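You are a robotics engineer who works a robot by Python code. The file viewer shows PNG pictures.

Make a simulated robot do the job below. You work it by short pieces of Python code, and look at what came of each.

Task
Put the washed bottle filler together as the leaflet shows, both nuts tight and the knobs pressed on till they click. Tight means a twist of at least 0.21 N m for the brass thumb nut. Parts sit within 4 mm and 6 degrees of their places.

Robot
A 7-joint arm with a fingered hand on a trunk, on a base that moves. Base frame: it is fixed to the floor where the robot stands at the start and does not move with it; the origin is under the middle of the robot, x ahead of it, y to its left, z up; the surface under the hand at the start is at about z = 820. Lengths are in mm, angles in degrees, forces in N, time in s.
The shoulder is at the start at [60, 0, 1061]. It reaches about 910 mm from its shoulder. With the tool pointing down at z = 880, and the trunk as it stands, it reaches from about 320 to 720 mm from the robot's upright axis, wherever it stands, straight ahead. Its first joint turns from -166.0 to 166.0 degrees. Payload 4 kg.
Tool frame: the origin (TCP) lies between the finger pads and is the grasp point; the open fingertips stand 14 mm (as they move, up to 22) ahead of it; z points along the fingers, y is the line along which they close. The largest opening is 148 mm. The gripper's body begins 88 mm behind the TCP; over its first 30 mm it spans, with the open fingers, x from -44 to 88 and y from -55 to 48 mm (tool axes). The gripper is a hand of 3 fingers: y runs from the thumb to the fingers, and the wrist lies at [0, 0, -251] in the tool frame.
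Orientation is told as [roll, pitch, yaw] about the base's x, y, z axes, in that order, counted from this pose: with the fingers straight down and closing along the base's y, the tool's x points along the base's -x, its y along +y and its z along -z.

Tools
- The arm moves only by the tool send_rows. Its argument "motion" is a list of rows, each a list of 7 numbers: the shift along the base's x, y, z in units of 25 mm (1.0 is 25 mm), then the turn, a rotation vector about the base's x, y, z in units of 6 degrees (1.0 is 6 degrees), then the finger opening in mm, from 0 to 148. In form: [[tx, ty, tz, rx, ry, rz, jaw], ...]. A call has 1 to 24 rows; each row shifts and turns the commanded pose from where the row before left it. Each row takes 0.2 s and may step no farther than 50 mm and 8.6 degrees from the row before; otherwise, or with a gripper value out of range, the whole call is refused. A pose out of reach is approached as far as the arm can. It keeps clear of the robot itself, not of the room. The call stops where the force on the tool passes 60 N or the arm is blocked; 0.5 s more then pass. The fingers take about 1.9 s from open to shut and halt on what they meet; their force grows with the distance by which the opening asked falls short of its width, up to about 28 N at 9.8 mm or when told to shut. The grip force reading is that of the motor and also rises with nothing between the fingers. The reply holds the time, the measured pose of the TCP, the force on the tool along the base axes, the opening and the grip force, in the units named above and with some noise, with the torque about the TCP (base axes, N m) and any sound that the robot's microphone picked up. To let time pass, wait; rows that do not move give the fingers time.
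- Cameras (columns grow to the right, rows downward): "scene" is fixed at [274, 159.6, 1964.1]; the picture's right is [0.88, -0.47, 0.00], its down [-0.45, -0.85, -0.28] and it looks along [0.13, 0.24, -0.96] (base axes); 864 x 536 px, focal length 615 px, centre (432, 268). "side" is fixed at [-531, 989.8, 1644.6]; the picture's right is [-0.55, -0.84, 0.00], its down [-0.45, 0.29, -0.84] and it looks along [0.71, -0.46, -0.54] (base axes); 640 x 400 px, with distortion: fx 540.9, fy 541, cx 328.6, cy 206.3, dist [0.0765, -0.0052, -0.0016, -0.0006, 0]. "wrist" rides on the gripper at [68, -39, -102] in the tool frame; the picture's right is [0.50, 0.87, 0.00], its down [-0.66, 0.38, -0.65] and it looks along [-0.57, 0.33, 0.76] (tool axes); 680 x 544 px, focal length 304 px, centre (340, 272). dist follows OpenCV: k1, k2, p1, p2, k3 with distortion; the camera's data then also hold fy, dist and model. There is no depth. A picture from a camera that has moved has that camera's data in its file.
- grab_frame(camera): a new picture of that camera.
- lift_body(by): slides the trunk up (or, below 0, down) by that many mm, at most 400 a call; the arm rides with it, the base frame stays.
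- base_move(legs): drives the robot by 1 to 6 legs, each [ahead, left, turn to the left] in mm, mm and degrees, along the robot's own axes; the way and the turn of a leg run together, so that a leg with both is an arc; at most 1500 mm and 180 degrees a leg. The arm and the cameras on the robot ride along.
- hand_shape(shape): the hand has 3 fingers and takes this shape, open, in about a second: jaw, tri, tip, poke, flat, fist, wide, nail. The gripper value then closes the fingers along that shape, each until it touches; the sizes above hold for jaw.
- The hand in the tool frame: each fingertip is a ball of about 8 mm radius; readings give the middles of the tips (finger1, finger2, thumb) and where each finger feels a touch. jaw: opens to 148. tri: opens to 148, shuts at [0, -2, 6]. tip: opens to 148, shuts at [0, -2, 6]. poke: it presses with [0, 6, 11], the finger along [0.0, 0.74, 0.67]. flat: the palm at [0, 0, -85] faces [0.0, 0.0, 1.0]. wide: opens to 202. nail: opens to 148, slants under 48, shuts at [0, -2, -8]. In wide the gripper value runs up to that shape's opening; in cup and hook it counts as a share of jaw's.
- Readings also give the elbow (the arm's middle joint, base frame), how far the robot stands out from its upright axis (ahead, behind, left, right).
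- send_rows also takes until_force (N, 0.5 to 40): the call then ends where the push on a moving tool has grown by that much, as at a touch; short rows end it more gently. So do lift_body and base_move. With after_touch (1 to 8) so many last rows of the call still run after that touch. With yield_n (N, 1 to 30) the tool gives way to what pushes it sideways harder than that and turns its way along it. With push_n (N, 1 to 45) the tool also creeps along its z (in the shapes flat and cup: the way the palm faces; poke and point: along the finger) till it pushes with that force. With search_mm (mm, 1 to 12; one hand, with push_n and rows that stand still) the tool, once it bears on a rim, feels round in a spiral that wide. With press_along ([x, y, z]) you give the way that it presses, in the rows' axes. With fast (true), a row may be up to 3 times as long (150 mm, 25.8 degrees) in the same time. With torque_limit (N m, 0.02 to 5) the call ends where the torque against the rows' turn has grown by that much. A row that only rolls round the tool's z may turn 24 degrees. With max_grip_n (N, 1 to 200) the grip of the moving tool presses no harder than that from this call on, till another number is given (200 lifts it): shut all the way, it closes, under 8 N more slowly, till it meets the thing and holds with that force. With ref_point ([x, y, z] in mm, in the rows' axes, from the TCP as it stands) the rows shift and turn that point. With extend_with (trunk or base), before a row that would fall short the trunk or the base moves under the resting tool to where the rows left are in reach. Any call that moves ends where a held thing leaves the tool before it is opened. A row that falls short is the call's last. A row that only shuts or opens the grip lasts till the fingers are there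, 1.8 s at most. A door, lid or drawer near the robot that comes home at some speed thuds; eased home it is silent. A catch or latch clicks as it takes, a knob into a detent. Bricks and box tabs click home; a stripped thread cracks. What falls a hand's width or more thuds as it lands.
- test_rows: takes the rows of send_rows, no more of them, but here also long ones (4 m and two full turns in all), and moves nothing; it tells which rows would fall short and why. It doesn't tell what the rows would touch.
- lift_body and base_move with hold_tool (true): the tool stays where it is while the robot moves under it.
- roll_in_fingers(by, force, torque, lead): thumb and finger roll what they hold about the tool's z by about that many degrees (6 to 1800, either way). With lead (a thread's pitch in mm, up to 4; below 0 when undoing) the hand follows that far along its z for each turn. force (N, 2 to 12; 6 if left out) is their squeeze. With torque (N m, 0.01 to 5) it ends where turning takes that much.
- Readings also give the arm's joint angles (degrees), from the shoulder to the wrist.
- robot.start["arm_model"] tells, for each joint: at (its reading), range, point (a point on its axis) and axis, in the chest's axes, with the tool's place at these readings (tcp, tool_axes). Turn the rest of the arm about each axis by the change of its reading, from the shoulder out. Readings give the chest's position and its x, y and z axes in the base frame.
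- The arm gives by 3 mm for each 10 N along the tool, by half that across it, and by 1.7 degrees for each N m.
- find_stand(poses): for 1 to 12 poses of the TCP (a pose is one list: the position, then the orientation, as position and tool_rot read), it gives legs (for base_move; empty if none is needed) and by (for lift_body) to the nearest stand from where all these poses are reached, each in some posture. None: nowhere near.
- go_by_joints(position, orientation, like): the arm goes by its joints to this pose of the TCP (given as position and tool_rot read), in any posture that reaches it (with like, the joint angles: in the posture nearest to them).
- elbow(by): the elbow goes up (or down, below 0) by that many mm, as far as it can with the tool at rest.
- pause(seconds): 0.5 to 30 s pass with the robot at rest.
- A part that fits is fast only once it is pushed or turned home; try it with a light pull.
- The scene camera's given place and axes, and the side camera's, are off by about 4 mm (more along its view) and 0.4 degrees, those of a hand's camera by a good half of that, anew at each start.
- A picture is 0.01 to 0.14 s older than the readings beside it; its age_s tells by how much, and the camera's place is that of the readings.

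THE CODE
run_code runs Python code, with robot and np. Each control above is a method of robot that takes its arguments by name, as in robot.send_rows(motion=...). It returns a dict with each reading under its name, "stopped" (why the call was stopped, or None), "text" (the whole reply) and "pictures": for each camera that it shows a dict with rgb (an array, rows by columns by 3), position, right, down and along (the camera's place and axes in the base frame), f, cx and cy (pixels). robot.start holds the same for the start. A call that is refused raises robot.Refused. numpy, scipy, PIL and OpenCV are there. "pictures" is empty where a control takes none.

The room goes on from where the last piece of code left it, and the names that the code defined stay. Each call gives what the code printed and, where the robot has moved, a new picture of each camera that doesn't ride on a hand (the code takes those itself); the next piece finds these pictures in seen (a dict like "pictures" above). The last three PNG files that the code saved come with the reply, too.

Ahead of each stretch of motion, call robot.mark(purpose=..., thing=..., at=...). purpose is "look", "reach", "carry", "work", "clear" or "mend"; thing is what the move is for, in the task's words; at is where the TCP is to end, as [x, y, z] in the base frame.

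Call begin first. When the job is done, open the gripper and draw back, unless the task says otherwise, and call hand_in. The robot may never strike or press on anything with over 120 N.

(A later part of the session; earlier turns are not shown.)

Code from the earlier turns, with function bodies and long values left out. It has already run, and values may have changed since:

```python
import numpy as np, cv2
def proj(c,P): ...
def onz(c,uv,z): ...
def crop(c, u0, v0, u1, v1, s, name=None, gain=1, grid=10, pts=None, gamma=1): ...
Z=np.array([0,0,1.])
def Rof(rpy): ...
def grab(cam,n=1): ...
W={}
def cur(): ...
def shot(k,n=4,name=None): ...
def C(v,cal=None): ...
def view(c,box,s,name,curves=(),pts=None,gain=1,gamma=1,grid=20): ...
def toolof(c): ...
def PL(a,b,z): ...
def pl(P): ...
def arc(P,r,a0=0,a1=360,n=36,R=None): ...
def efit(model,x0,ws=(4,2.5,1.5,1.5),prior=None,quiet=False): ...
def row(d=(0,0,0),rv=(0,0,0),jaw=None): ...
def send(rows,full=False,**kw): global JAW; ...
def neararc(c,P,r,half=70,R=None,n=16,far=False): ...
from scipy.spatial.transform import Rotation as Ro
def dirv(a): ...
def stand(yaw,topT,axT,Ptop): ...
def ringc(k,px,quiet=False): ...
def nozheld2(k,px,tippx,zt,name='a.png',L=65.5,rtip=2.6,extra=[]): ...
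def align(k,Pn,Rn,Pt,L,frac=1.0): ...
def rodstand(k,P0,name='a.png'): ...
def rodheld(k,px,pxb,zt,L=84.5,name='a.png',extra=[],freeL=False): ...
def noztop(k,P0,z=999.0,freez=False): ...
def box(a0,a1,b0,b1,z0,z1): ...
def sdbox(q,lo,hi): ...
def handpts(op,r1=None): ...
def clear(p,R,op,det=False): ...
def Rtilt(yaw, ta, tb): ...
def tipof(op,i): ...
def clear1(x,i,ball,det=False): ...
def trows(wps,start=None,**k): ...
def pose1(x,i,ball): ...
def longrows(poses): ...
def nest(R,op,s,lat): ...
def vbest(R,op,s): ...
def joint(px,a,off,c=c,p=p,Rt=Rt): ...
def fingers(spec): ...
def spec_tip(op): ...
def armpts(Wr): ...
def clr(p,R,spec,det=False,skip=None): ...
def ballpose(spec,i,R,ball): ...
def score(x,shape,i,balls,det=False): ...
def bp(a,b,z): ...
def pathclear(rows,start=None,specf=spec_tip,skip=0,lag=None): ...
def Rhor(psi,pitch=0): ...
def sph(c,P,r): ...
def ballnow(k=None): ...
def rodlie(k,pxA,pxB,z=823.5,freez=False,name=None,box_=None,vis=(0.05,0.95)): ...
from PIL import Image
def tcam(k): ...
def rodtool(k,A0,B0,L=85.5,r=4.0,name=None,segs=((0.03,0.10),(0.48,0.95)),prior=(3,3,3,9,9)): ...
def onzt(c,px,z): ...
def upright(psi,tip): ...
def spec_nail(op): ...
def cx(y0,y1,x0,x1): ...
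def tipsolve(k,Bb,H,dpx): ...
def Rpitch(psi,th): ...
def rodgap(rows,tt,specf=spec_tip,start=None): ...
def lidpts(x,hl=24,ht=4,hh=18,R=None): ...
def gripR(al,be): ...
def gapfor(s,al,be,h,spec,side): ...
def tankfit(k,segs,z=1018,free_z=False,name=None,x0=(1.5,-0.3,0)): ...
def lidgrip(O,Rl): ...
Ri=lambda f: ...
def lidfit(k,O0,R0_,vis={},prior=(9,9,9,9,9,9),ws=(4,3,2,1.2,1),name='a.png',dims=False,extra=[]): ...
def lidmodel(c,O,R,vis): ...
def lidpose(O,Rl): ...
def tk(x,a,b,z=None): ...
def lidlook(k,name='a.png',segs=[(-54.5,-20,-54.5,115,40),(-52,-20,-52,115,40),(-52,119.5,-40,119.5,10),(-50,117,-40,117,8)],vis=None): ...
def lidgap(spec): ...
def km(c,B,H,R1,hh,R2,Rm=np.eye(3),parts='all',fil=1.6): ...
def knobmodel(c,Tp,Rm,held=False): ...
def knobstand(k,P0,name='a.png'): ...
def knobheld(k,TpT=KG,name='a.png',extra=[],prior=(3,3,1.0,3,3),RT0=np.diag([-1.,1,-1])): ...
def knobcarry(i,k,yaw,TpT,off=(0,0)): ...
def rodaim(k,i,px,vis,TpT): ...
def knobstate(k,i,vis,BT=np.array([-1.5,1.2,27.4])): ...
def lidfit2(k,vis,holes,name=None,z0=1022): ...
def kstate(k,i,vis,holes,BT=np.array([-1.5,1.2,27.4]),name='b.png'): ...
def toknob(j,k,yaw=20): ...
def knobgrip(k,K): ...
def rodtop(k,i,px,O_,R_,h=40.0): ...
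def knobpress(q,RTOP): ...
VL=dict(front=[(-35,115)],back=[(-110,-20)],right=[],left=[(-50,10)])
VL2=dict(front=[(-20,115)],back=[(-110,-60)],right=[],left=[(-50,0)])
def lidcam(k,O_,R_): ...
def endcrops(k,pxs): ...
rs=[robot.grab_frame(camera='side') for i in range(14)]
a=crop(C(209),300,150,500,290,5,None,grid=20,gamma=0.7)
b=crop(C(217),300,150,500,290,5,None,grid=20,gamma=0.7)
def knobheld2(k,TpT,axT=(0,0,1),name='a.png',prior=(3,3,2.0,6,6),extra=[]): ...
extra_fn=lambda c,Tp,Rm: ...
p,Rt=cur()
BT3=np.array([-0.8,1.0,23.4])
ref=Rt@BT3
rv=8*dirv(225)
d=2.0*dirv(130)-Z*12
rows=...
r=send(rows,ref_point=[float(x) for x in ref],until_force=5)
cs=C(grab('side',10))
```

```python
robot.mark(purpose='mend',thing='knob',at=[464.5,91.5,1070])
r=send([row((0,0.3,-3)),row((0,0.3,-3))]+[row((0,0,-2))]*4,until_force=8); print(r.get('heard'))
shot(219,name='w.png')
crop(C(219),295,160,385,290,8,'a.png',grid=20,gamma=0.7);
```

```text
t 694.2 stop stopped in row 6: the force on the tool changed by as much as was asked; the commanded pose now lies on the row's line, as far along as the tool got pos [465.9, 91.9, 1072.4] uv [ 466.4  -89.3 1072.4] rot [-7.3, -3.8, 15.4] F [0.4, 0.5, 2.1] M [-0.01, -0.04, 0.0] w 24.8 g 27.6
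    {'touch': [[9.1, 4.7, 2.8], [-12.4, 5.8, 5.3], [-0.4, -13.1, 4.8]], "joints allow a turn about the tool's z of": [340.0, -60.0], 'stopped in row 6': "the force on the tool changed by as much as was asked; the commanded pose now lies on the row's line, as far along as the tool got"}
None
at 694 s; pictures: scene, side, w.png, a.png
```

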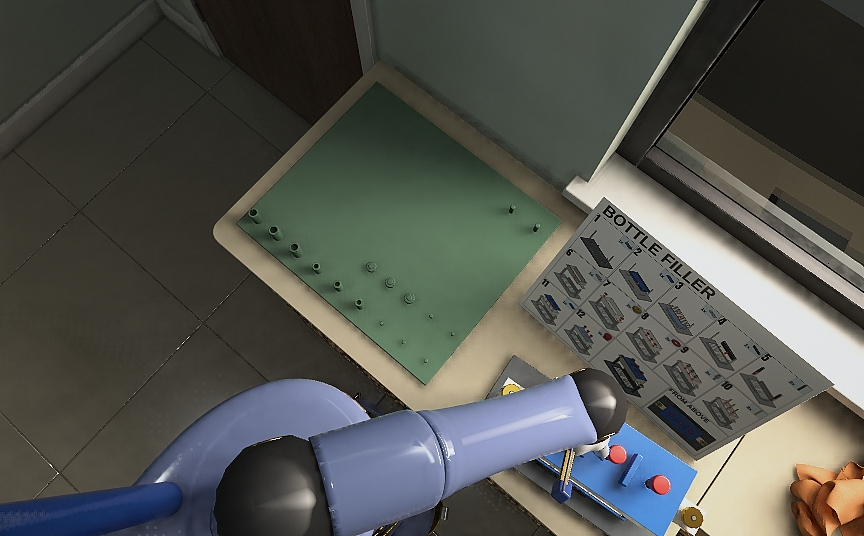

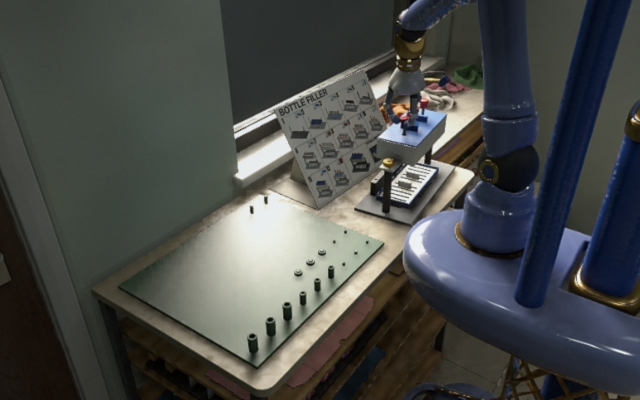

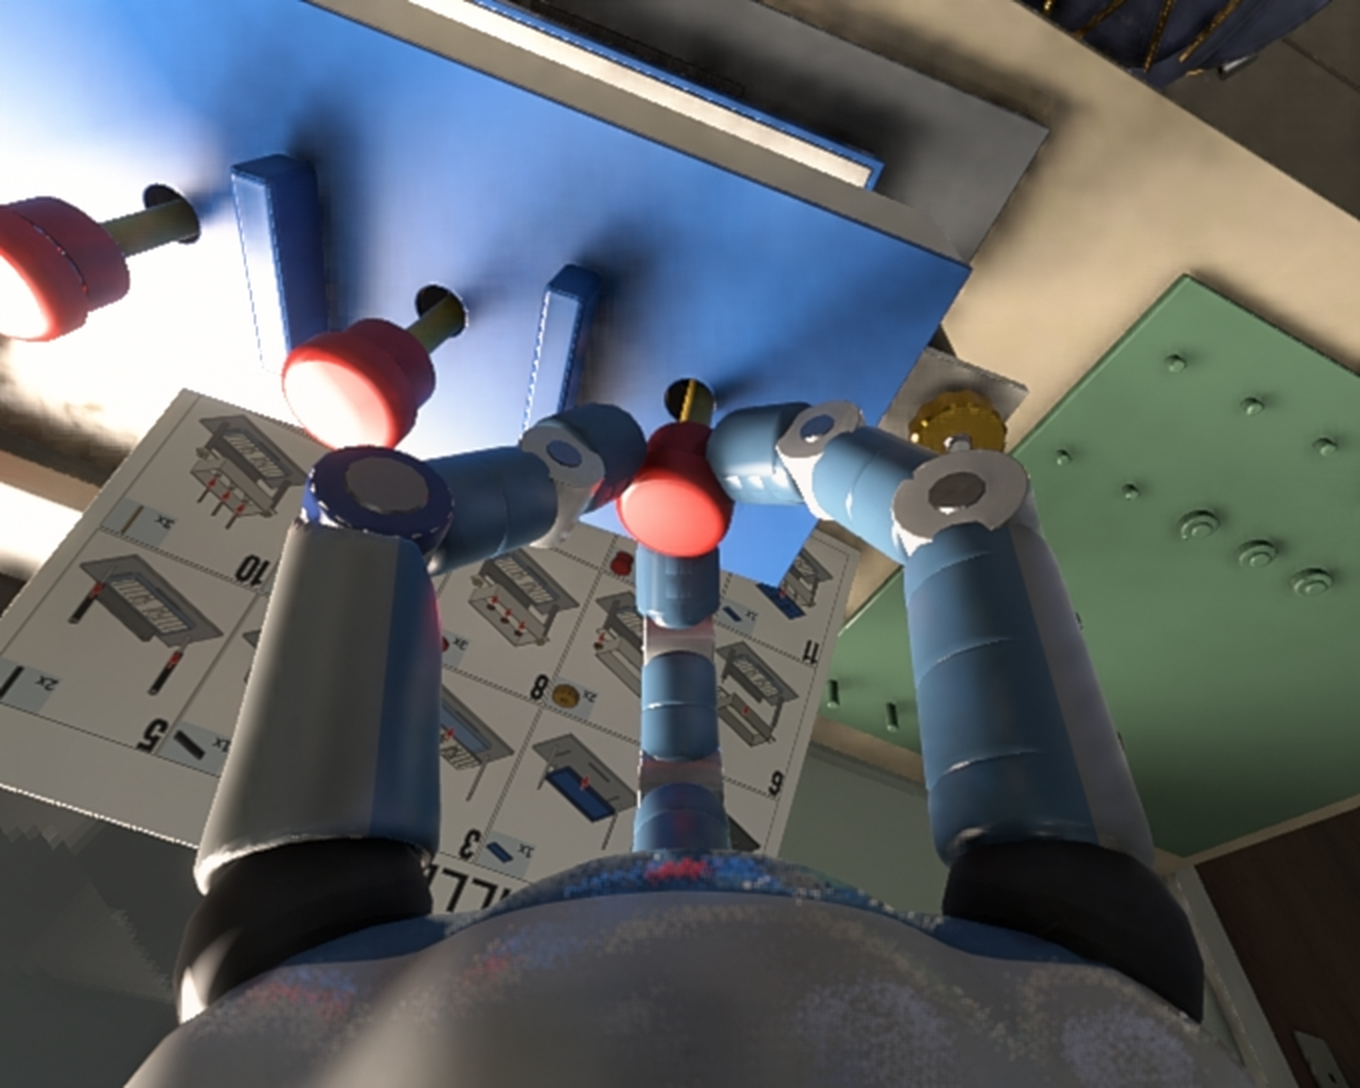

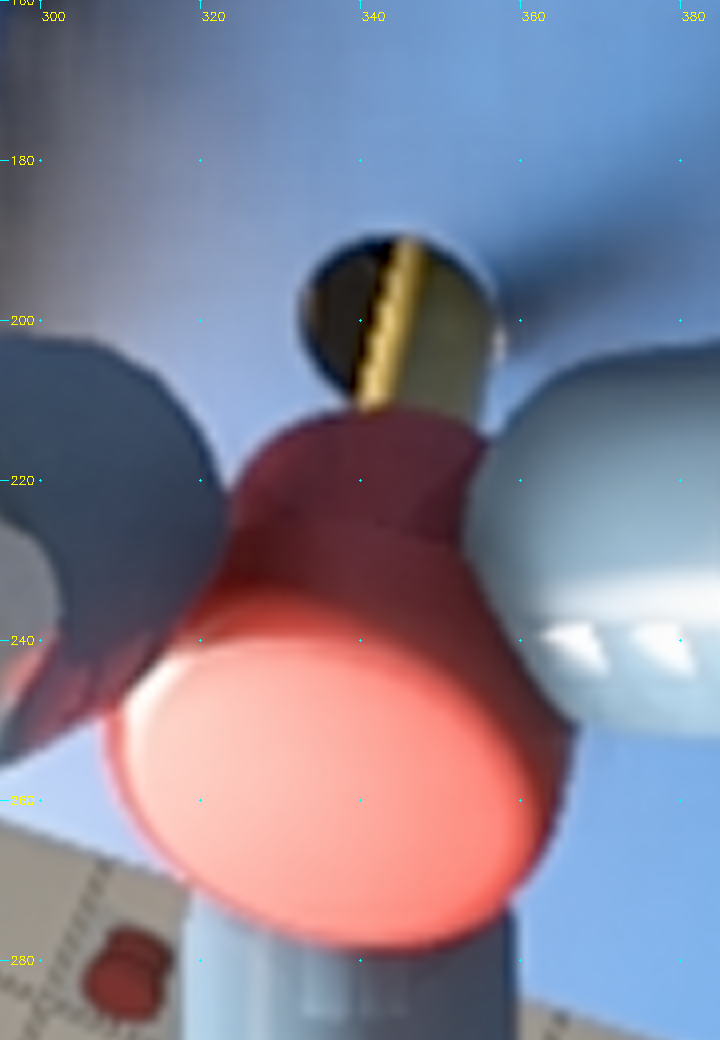

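```python
p0,Ra=cur(); Rg=Rof([0,0,15]); rv=np.degrees(Ro.from_matrix(Rg@Ra.T).as_rotvec()); d=np.array([466.8,90.3,1076.5])-p0
robot.mark(purpose='mend',thing='knob',at=[466.8,90.3,1076.5])
r=send([row(jaw=38)]); 
r=send([row(d*0.3,rv*0.3,42),row(d*0.4,rv*0.4),row(d*0.3,rv*0.3)])
shot(220,name='w.png'); p,Rt=toolof(W[220])
O_,R_=lidfit2(220,VL2,(-1,0,1)); Hh=O_+R_@np.array([0,70,0]); print(pl(O_),Hh,p)
crop(C(220),280,160,400,290,8,'a.png',grid=20,gamma=0.7);
```

```text
t 695.8 stop None pos [465.4, 94.0, 1070.1] uv [ 466.7  -87.2 1070.1] rot [-7.4, -3.6, 15.5] F [0.1, -0.6, 0.4] M [0.03, 0.0, -0.02] w 39.1 g 0.0
    {'mean force': [0.42, -0.26, 1.18], "joints allow a turn about the tool's z of": [340.0, -60.0]}
t 696.8 stop None pos [465.8, 92.0, 1076.3] uv [ 466.3  -89.2 1076.3] rot [0.1, 0.1, 14.6] F [-0.1, 0.0, 0.7] M [-0.01, 0.02, 0.01] w 42.6 g 0.1
    {"joints allow a turn about the tool's z of": [340.0, -60.0]}
fit [4.99050e+02 2.64200e+01 1.02239e+03 8.00000e-02 2.40000e-01 5.30000e-01 2.50000e-01 6.89000e+00] inl 121/126 med 0.08
[-5.60000e-01 -1.91000e+00  1.02239e+03] [ 466.69823039   88.4955199  1022.60688756] [ 464.59825051   90.80097285 1075.69889117]
at 697 s; pictures: scene, side, w.png, a.png
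```

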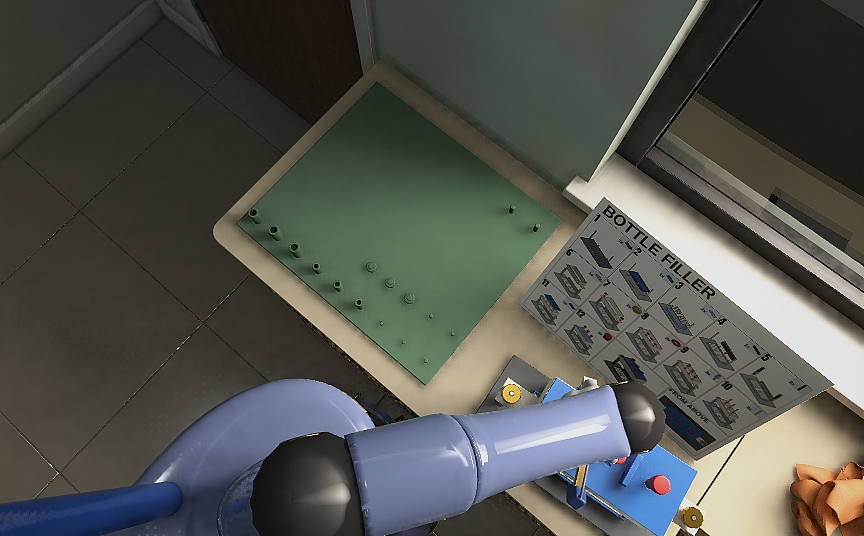

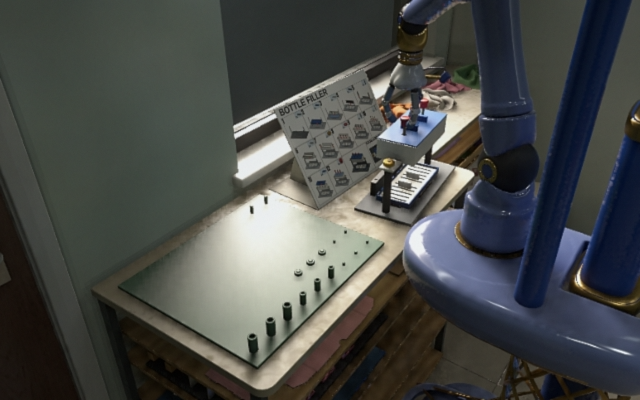

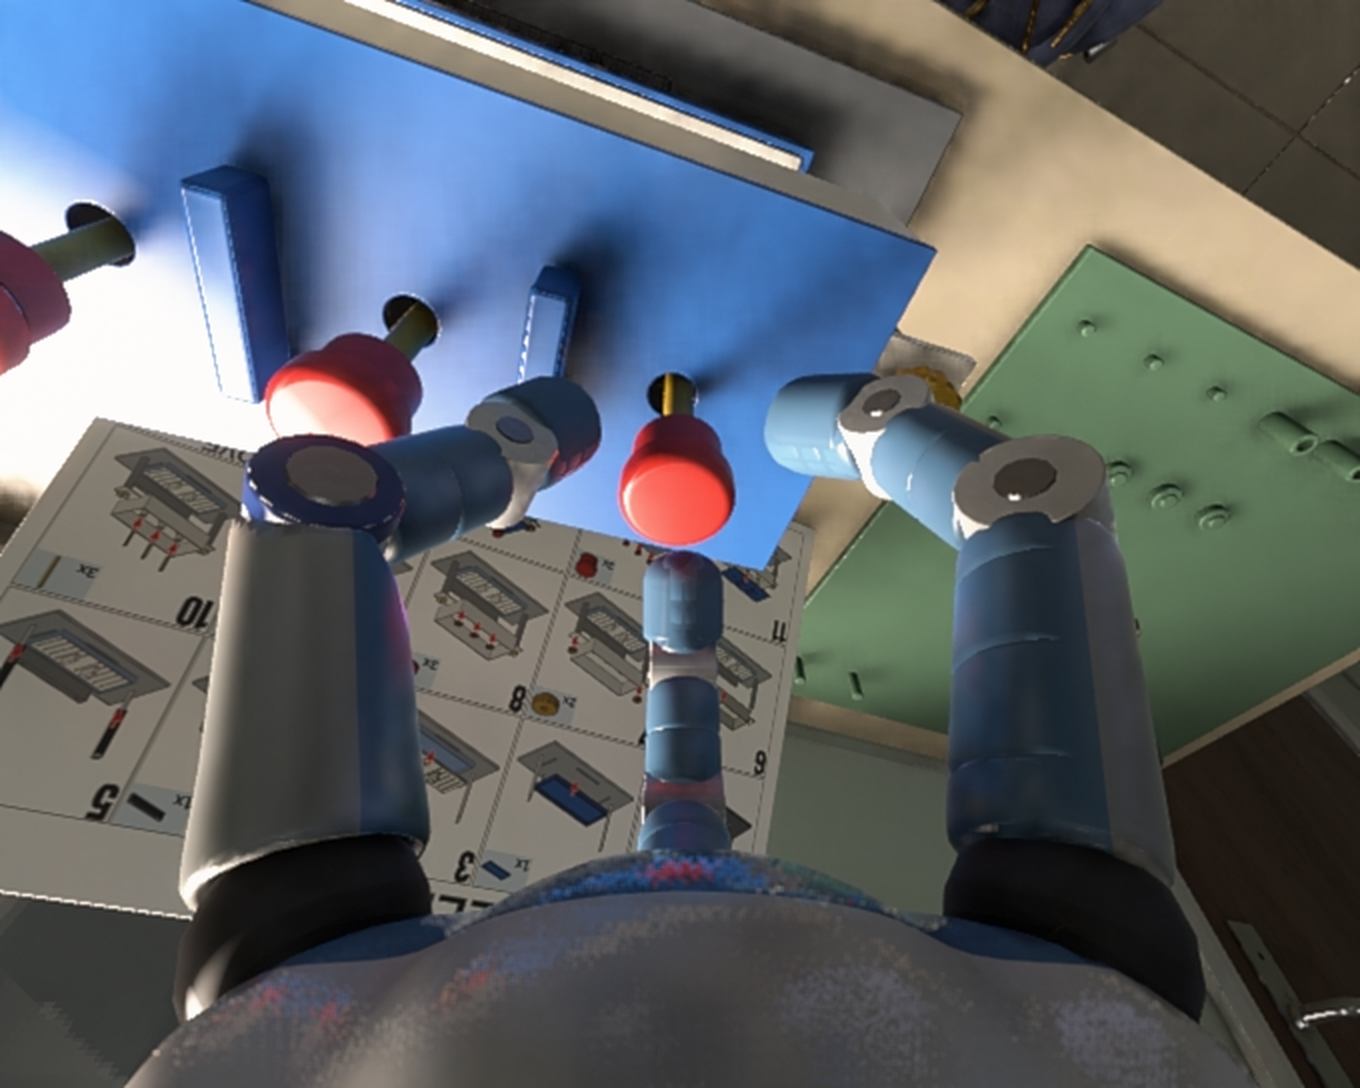

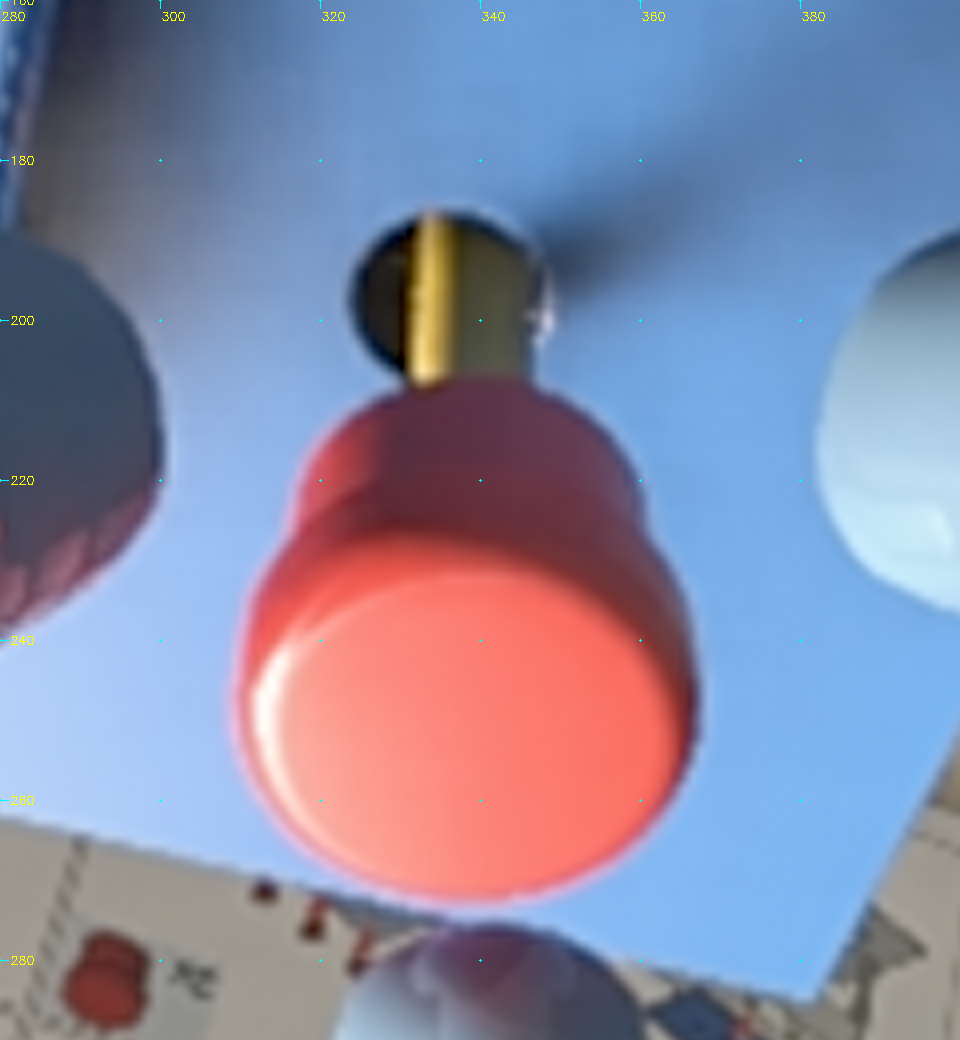

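```python
c=C(220); m=lambda x: knobmodel(c,np.array(x),np.eye(3))
K=efit(m,[466.5,90.3,1070],ws=(4,3,2,1.2,1),prior=[9,9,1.0]); print('tool',Rt.T@(K-p),'rel hole',R_.T@(K-Hh))
view(c,(295,175,385,285),8,'b.png',[q[1][0] for q in m(K)],gamma=0.7)
K=onz(c,proj(c,[K])[0],(K[2]+1070.2)/2); d=K-(p+Rt@np.array([-1.5,0.3,5.5])); print(d)
assert np.linalg.norm(d)<3
r=send([row(d,jaw=36),row(jaw=15)]); print(r['fingertips'])
shot(221); crop(C(221),295,160,385,290,8,'a.png',grid=20,gamma=0.7);
```

```text
fit [ 467.18   91.25 1070.01] inl 63/70 med 0.14
tool [-2.61430226 -0.23761715  5.68936333] rel hole [ 1.55284913  2.37216086 47.39613665]
[ 1.161896   -0.28552416 -0.09487418]
t 698.2 stop None pos [466.5, 89.9, 1075.3] uv [ 466.2  -91.4 1075.3] rot [0.1, 0.1, 14.6] F [-0.6, -0.6, 0.3] M [0.0, -0.01, 0.01] w 22.7 g 22.8
    {'touch': [[11.1, 7.5, 5.7], [-12.0, 6.5, 4.6], [0.5, -11.7, 3.2]], "joints allow a turn about the tool's z of": [340.0, -60.0]}
[[15.0, 8.6, 5.5], [-16.2, 8.6, 4.9], [0.3, -16.6, 5.6]]
at 698 s; pictures: scene, side, b.png, a.png
```

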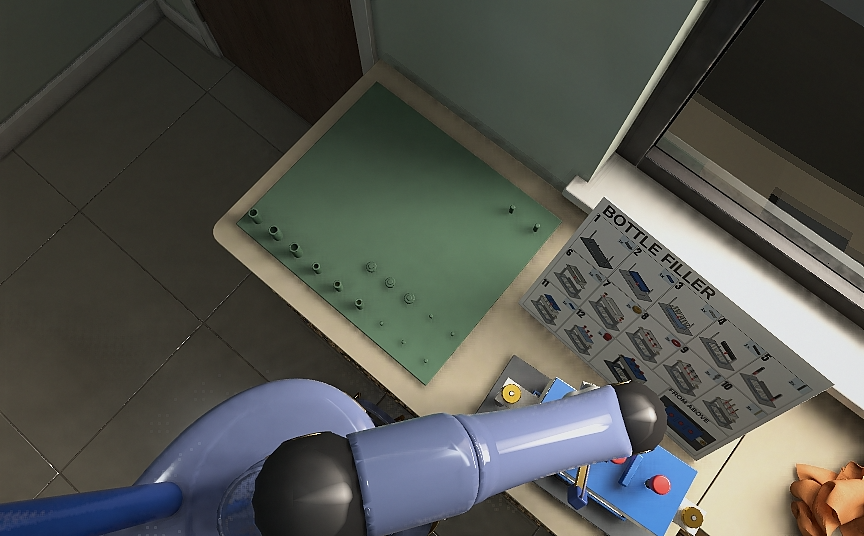

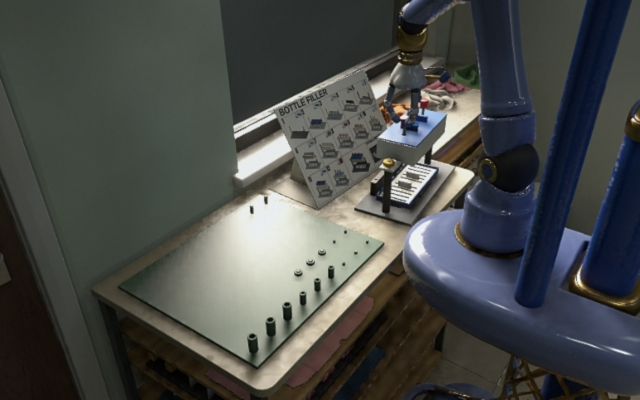

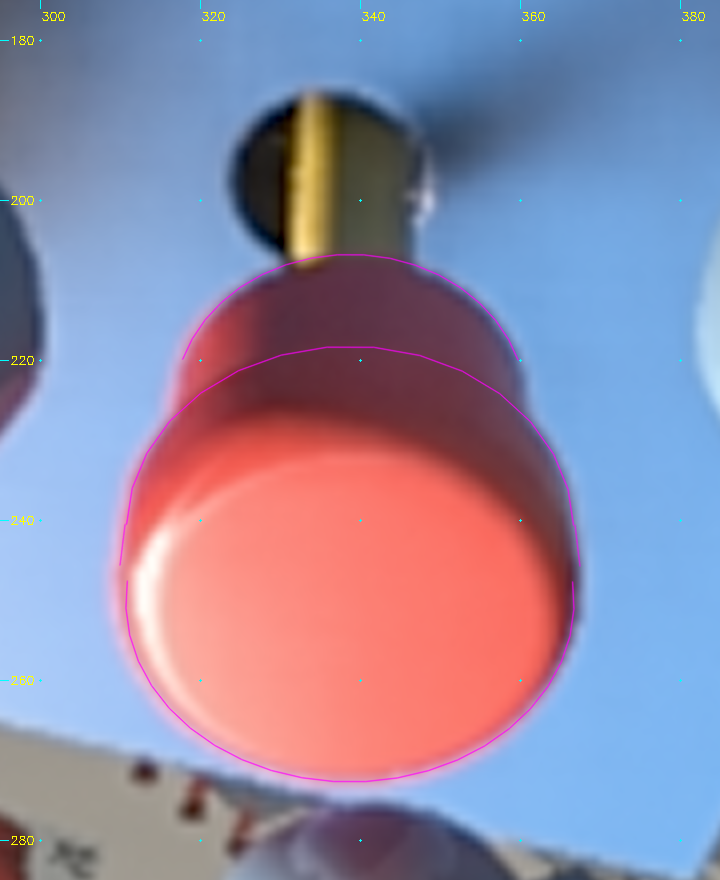

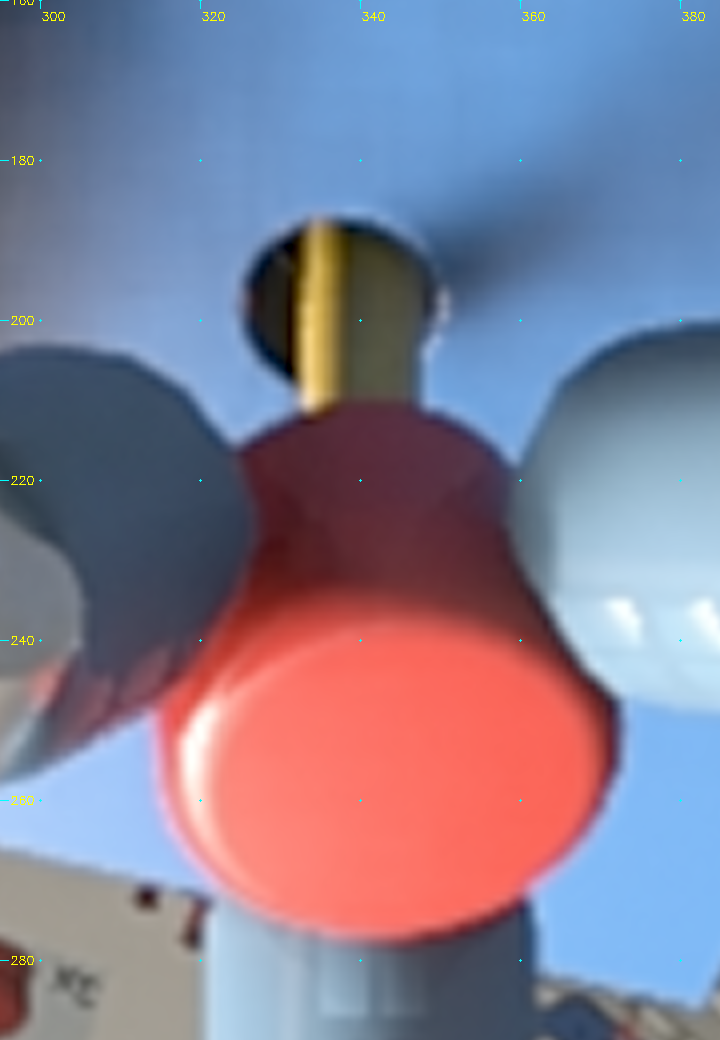

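```python
robot.mark(purpose='mend',thing='knob',at=[466.5,90,1115])
r=send([row((0.5,0.5,4)),row((0.3,0.3,8)),row((0,0,8))]); print(r['fingertips'])
shot(222); crop(C(222),295,160,385,290,8,'a.png',grid=20,gamma=0.7)
cs=C(grab('side',10)); im=cs['f32'].mean(2)
crop(cs,392,100,418,140,26,'b.png',grid=5,gamma=0.7)
for v in range(115,124): print(v,im[v,399:411].round(0).astype(int))
```

```text
t 699.4 stop None pos [468.3, 92.8, 1095.1] uv [ 469.   -89.4 1095.1] rot [0.1, 0.0, 14.6] F [0.2, 0.1, 0.5] M [0.03, 0.0, 0.04] w 23.3 g 23.5
    {'touch': [[11.0, 7.9, 5.4], [-11.7, 7.3, 4.7], [-0.4, -12.4, 3.2]], "joints allow a turn about the tool's z of": [340.0, -50.0]}
[[15.0, 8.6, 5.5], [-16.2, 8.6, 4.9], [-0.3, -15.8, 4.9]]
115 [54 60 40 33 38 64 62 48 55 82 77 64]
116 [62 80 46 28 31 50 46 39 37 42 37 32]
117 [114 154  95  44  27  34  37  34  32  27  25  24]
118 [188 209 171 111  49  29  41  58  58  48  53  56]
119 [213 217 213 186  92  45  78 138 147 128 136 138]
120 [214 215 217 204 102  51 101 188 206 197 194 193]
121 [214 213 214 204 103  54 103 194 208 202 197 194]
122 [214 200 177 175  93  56 108 199 209 197 197 194]
123 [214 173  97  95  64  56  99 175 194 190 195 193]
at 699 s; pictures: scene, side, a.png, b.png
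```

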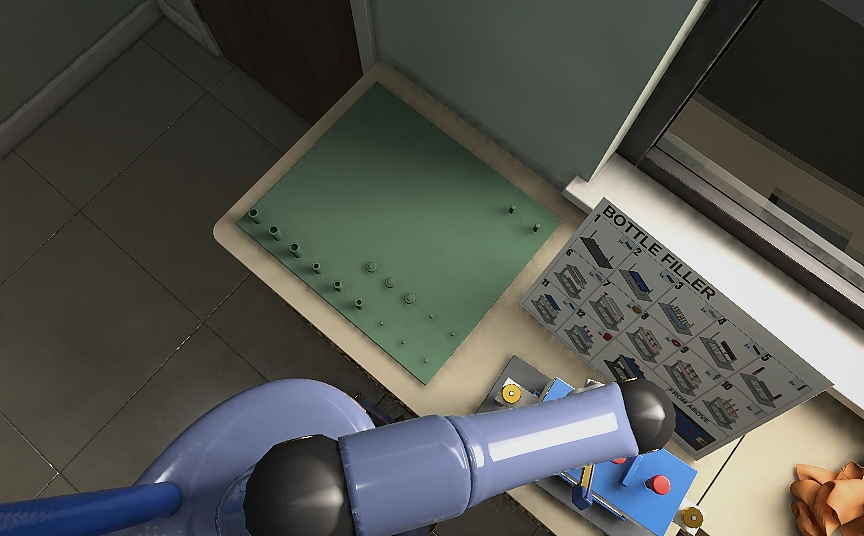

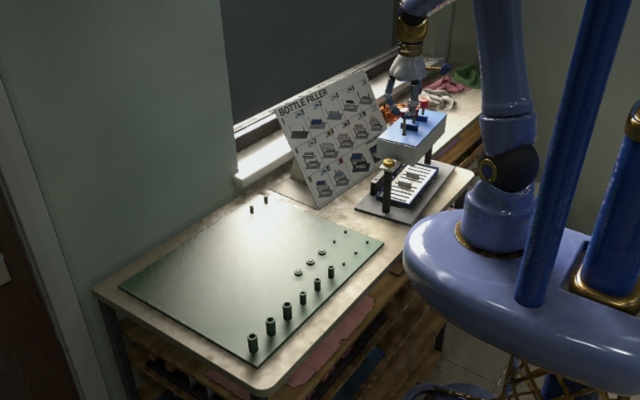

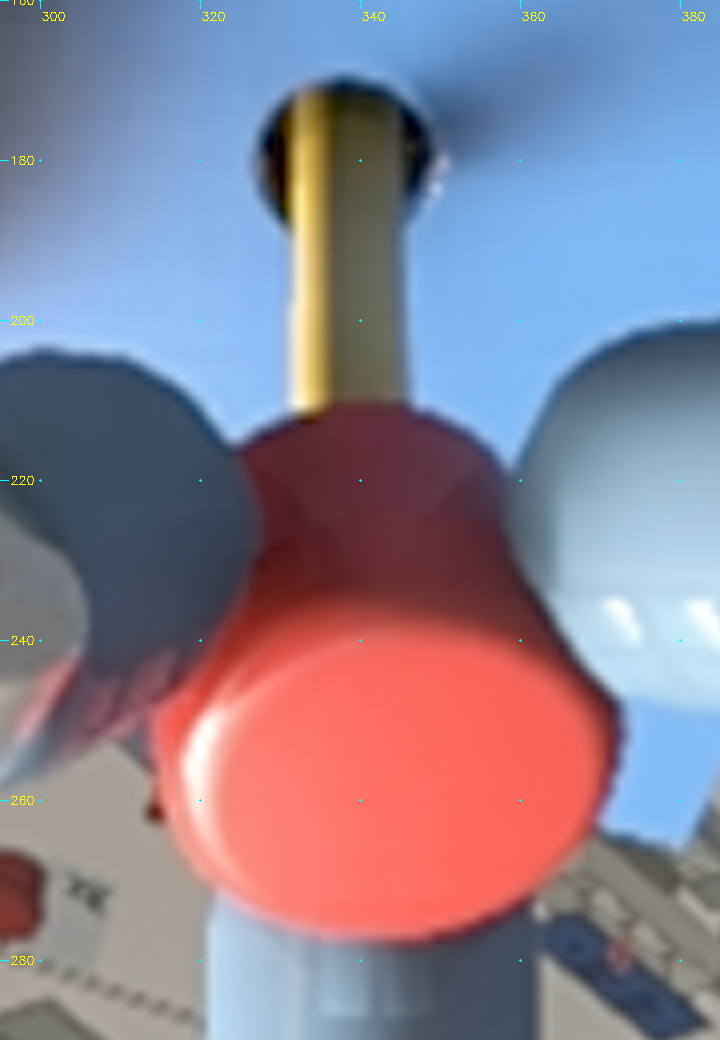

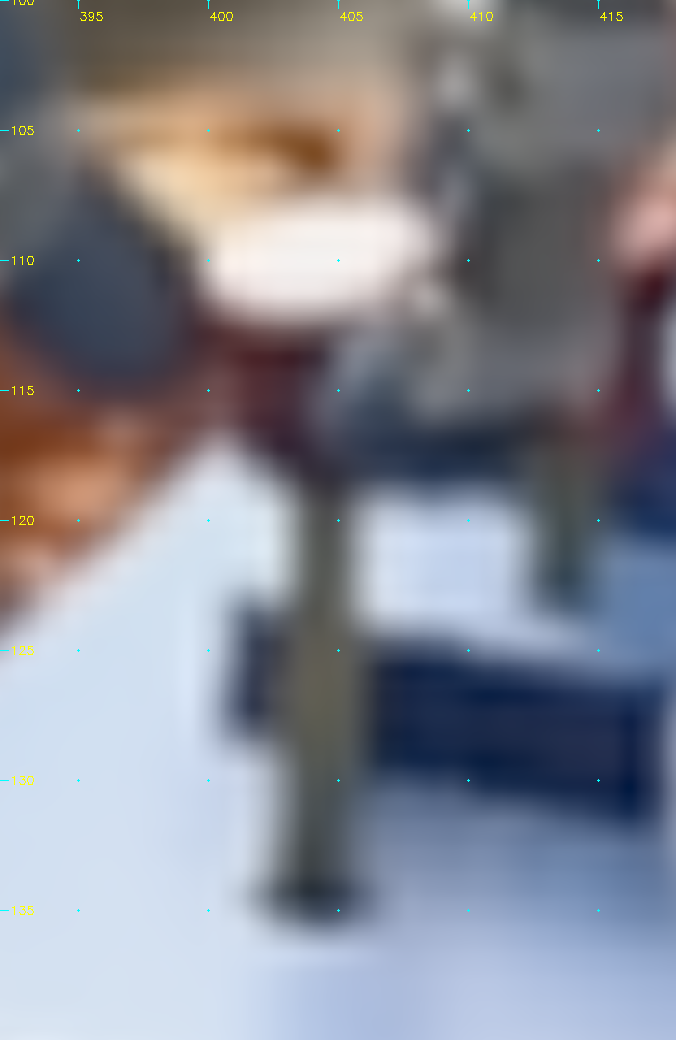

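```python
def kfit3(k,Tp0,ax0,name=None,prior=(4,4,3,9,9),rt=None,side=None):
    c=C(k)
    def pose(x):
        R=Ro.from_rotvec(np.radians([x[3],x[4],0])).as_matrix(); return np.array(x[:3]),R
    def m(x):
        Tp,Rm=pose(x); ax=Rm[:,2]; B=Tp-22*ax
        return [neararc(c,B+ax*0.4,10.95,45,Rm,22),neararc(c,Tp-ax*0.8,12.5,95,Rm,36,far=True),neararc(c,Tp,rt if rt else x[5],50,Rm,22)]
    x0=[*Tp0,*ax0]+([] if rt else [11.2]); pr=list(prior)+([] if rt else [1])
    x=efit(m,x0,ws=(2.5,2,1.2,1),prior=pr); Tp,Rm=pose(x); p,Rt=toolof(W[k])
    if name: view(c,(295,165,385,290),8,name,[q[1][0] for q in m(x)],gamma=0.7)
    print(k,'top',Tp.round(2),'axis',Rm[:,2].round(3),'tool top',(Rt.T@(Tp-p)).round(2),'bottom',(Rt.T@(Tp-22*Rm[:,2]-p)).round(2)); return Tp,Rm,x
_,_,x=kfit3(220,[467.18,91.25,1070.0],(0,0),name='b.png',prior=(4,4,1,.3,.3))
RT_=x[5]
p,Rt=toolof(W[222])
for a0 in ((-5,3),(-8,0),(-6,6)):
    Tp,Rm,x=kfit3(222,p+Rt@np.array([-2.5,2.,4]),a0,name='a.png',rt=RT_)
p,Rt=toolof(W[209]); kfit3(209,p+Rt@np.array([-2.5,3.,4.7]),(0,0),rt=RT_)
O_,R_=lidfit2(222,VL2,(-1,0,1)); Hh=O_+R_@np.array([0,70,0]); print(pl(O_),Hh)
```

```text
fit [ 4.67260e+02  9.13700e+01  1.06985e+03 -9.00000e-02 -6.00000e-02  1.12200e+01] inl 79/80 med 0.12
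220 top [ 467.26   91.37 1069.85] axis [-0.001  0.002  1.   ] tool top [-2.73 -0.14  5.85] bottom [-2.77 -0.23 27.85]
fit [ 469.56   94.22 1093.3    -7.63   -1.76] inl 71/80 med 0.12
222 top [ 469.56   94.22 1093.3 ] axis [-0.031  0.133  0.991] tool top [-2.24  2.47  2.6 ] bottom [-2.15 -0.54 24.39]
fit [ 469.53   94.22 1093.31   -7.65   -1.87] inl 74/80 med 0.11
222 top [ 469.53   94.22 1093.31] axis [-0.033  0.133  0.991] tool top [-2.21  2.47  2.59] bottom [-2.16 -0.56 24.38]
fit [ 469.52   94.23 1093.31   -7.65   -1.91] inl 75/80 med 0.11
222 top [ 469.52   94.23 1093.31] axis [-0.033  0.133  0.991] tool top [-2.2   2.48  2.59] bottom [-2.17 -0.55 24.38]
fit [ 4.67430e+02  9.11200e+01  1.08709e+03 -8.50000e-01 -1.03000e+00] inl 77/80 med 0.15
209 top [ 467.43   91.12 1087.09] axis [-0.018  0.015  1.   ] tool top [-2.22  3.89  4.67] bottom [-2.53  3.58 26.67]
fit [ 5.00830e+02  2.67200e+01  1.02266e+03 -9.00000e-02  1.00000e-02  3.90000e-01  2.80000e-01  6.84000e+00] inl 124/126 med 0.07
[   1.16   -2.45 1022.66] [ 468.6290981    88.87542612 1022.5577929 ]
at 699 s; pictures: b.png, a.png
```

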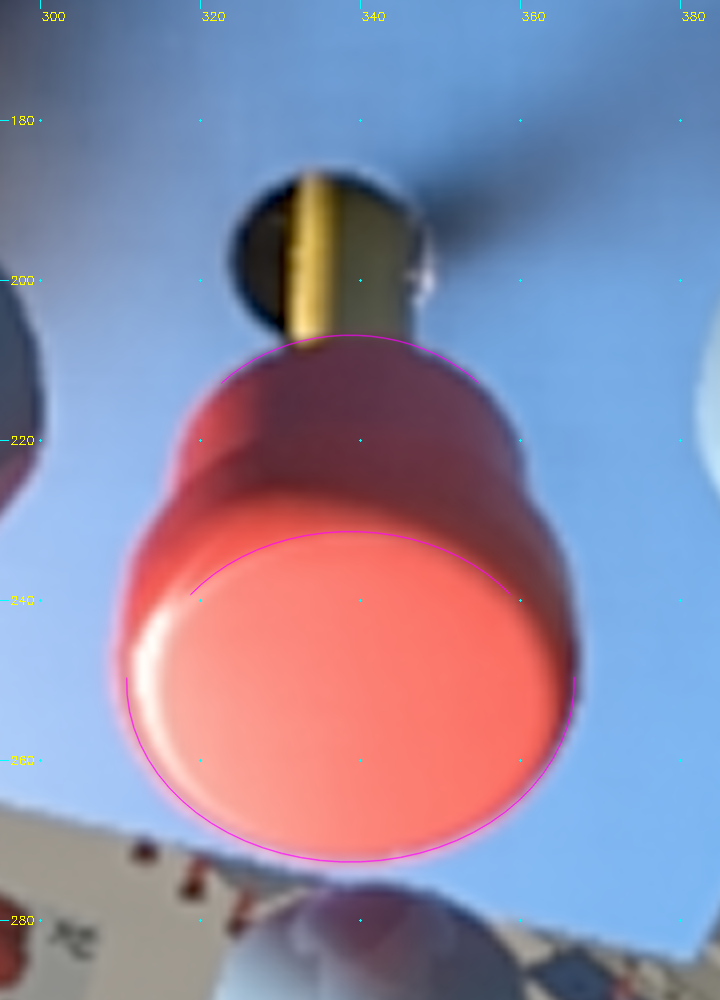

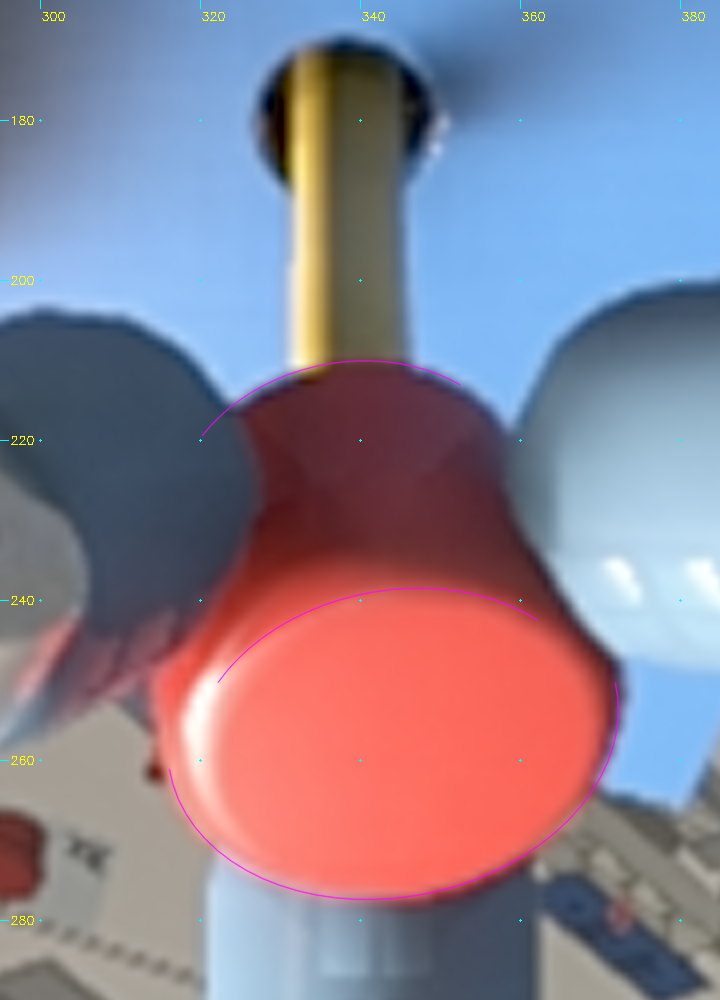

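```python
p,Rt=cur(); BT3=np.array([-2.17,-0.55,24.4]); ref=Rt@BT3
rv=np.degrees(np.cross(Rm[:,2],Z)); d=np.array([-1.3,0.2,-1.0]); print(rv)
robot.mark(purpose='mend',thing='knob',at=[float(x) for x in p+d+3.2*dirv(284)])
r=send([row(d*f,rv*f) for f in (0.25,0.45,0.3)],ref_point=[float(x) for x in ref]); print(r.get('heard'))
shot(223); p,Rt=toolof(W[223]); Tp,Rm,x=kfit3(223,p+Rt@np.array([-2.2,2.5,2.6]),(0,0),name='a.png',rt=RT_)
cs=C(grab('side',10)); im=cs['f32'].mean(2)
crop(cs,392,100,418,140,26,'b.png',grid=5,gamma=0.7)
for v in range(115,124): print(v,im[v,399:411].round(0).astype(int))
```

```text
[ 7.62875131  1.89984782 -0.        ]
t 700.5 stop None pos [467.4, 90.3, 1094.4] uv [ 467.2  -91.4 1094.4] rot [7.8, -0.1, 14.8] F [0.4, 0.5, 1.0] M [0.01, 0.02, -0.02] w 23.2 g 24.3
    {'touch': [[11.1, 7.1, 4.8], [-12.6, 7.1, 4.5], [0.1, -12.3, 3.4]], "joints allow a turn about the tool's z of": [340.0, -50.0]}
None
fit [ 466.88   92.   1092.87   -2.85   -1.61] inl 72/80 med 0.16
223 top [ 466.88   92.   1092.87] axis [-0.028  0.05   0.998] tool top [-2.06  2.79  2.34] bottom [-2.36 -1.39 23.94]
115 [54 60 55 33 29 33 56 51 42 40 49 44]
116 [64 95 92 42 24 25 41 41 38 38 40 37]
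117 [116 171 145  74  38  28  32  37  35  34  36  37]
118 [187 213 194 145 111  88  85  88  75  62  64  59]
119 [212 215 213 206 196 182 179 180 169 152 154 140]
120 [213 213 214 213 207 199 195 196 207 198 194 191]
121 [213 213 212 210 169 126 109 140 199 196 193 192]
122 [213 199 177 182 124  60  72 150 202 195 194 190]
123 [214 172  98  96  76  45  67 136 191 188 192 188]
at 701 s; pictures: scene, side, a.png, b.png
```

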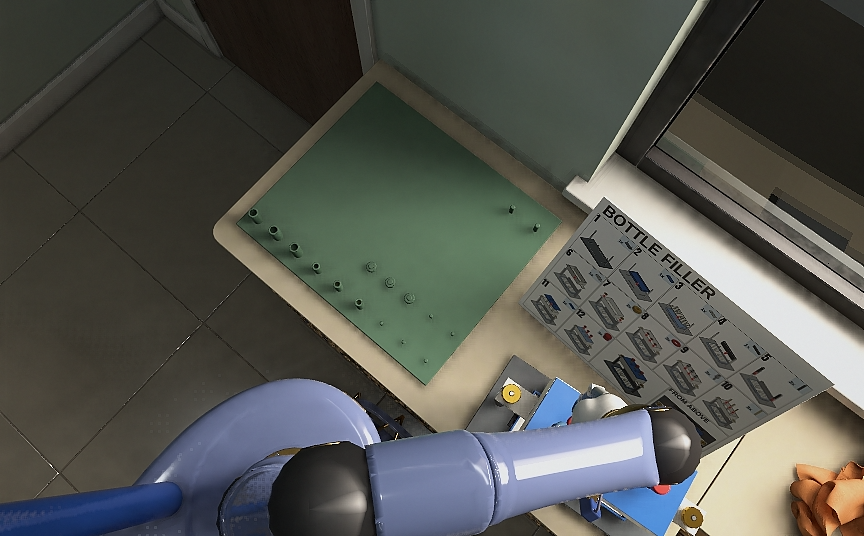

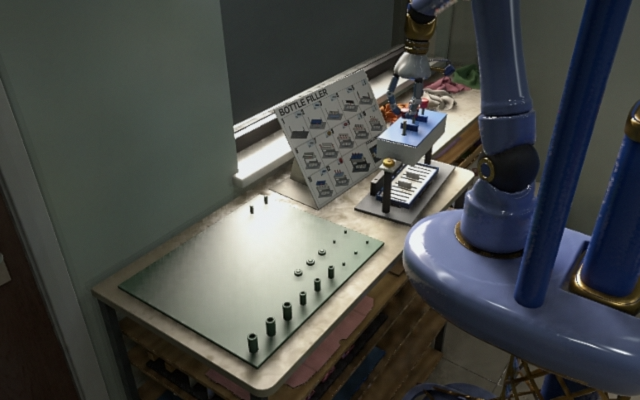

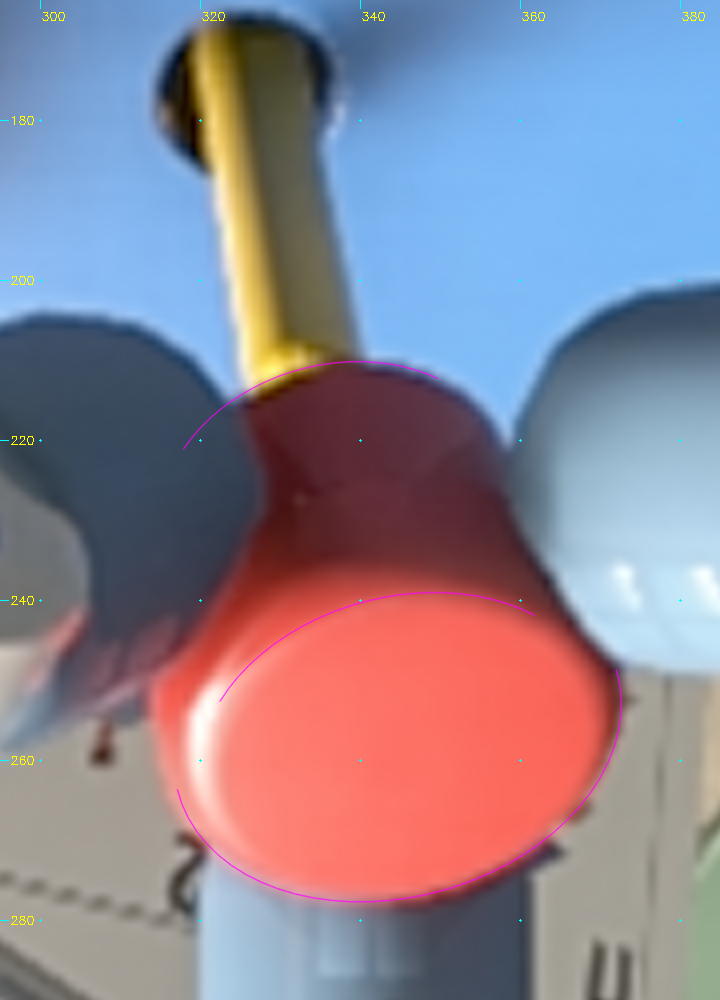

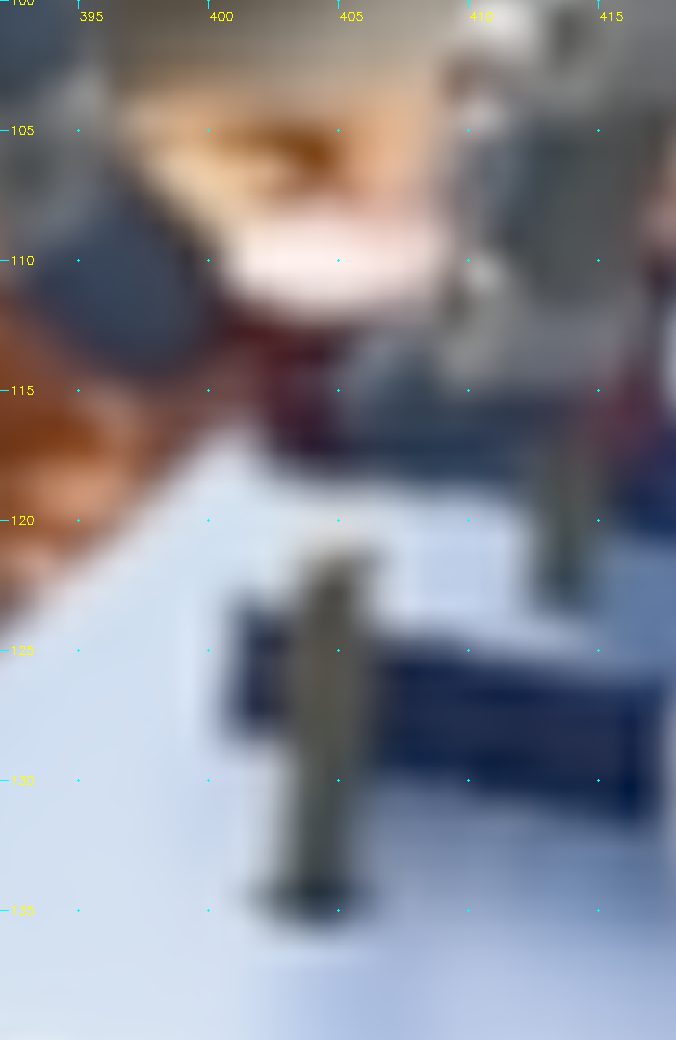

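```python
p,Rt=cur(); BT3=np.array([-2.36,-1.39,23.94]); ref=Rt@BT3
rv=np.degrees(np.cross(Rm[:,2],Z))*0.8; d=np.array([0,0,24.0]); print(rv)
robot.mark(purpose='mend',thing='knob',at=[float(x) for x in p+d])
r=send([row(d*f,rv*f) for f in (0.25,0.45,0.3)],ref_point=[float(x) for x in ref])
shot(224,name='w.png'); p,Rt=toolof(W[224]); Tp,Rm,x=kfit3(224,p+Rt@np.array([-2.1,2.8,2.3]),(0,0),name='a.png',rt=RT_)
O_,R_=lidfit2(224,VL,(-1,0,1),name='b.png'); Hh=O_+R_@np.array([0,70,0]); print(pl(O_),Hh, proj(C(224),[Hh+Z*40]))
```

```text
[ 2.28122713  1.28431501 -0.        ]
t 701.6 stop None pos [467.4, 87.8, 1117.5] uv [ 466.3  -93.7 1117.5] rot [10.5, 0.7, 14.8] F [0.1, 0.1, 0.5] M [0.03, 0.02, 0.0] w 23.3 g 23.7
    {'touch': [[11.1, 6.1, 5.4], [-11.5, 6.8, 5.1], [-0.3, -11.8, 1.9]], "joints allow a turn about the tool's z of": [340.0, -50.0]}
fit [ 4.6664e+02  9.2320e+01  1.1167e+03 -1.1900e+00 -2.8000e-01] inl 71/80 med 0.15
224 top [ 466.64   92.32 1116.7 ] axis [-0.005  0.021  1.   ] tool top [-2.14  2.88  2.36] bottom [-2.41 -1.57 23.91]
fit [4.98430e+02 2.79800e+01 1.02299e+03 2.00000e-02 1.00000e-02 5.10000e-01 2.00000e-01 6.84000e+00] inl 126/126 med 0.11
[-4.10000e-01 -2.30000e-01  1.02299e+03] [ 466.09187747   90.06952653 1023.01548276] [[326.39508248 192.11128567]]
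at 702 s; pictures: scene, side, w.png, a.png, b.png
```

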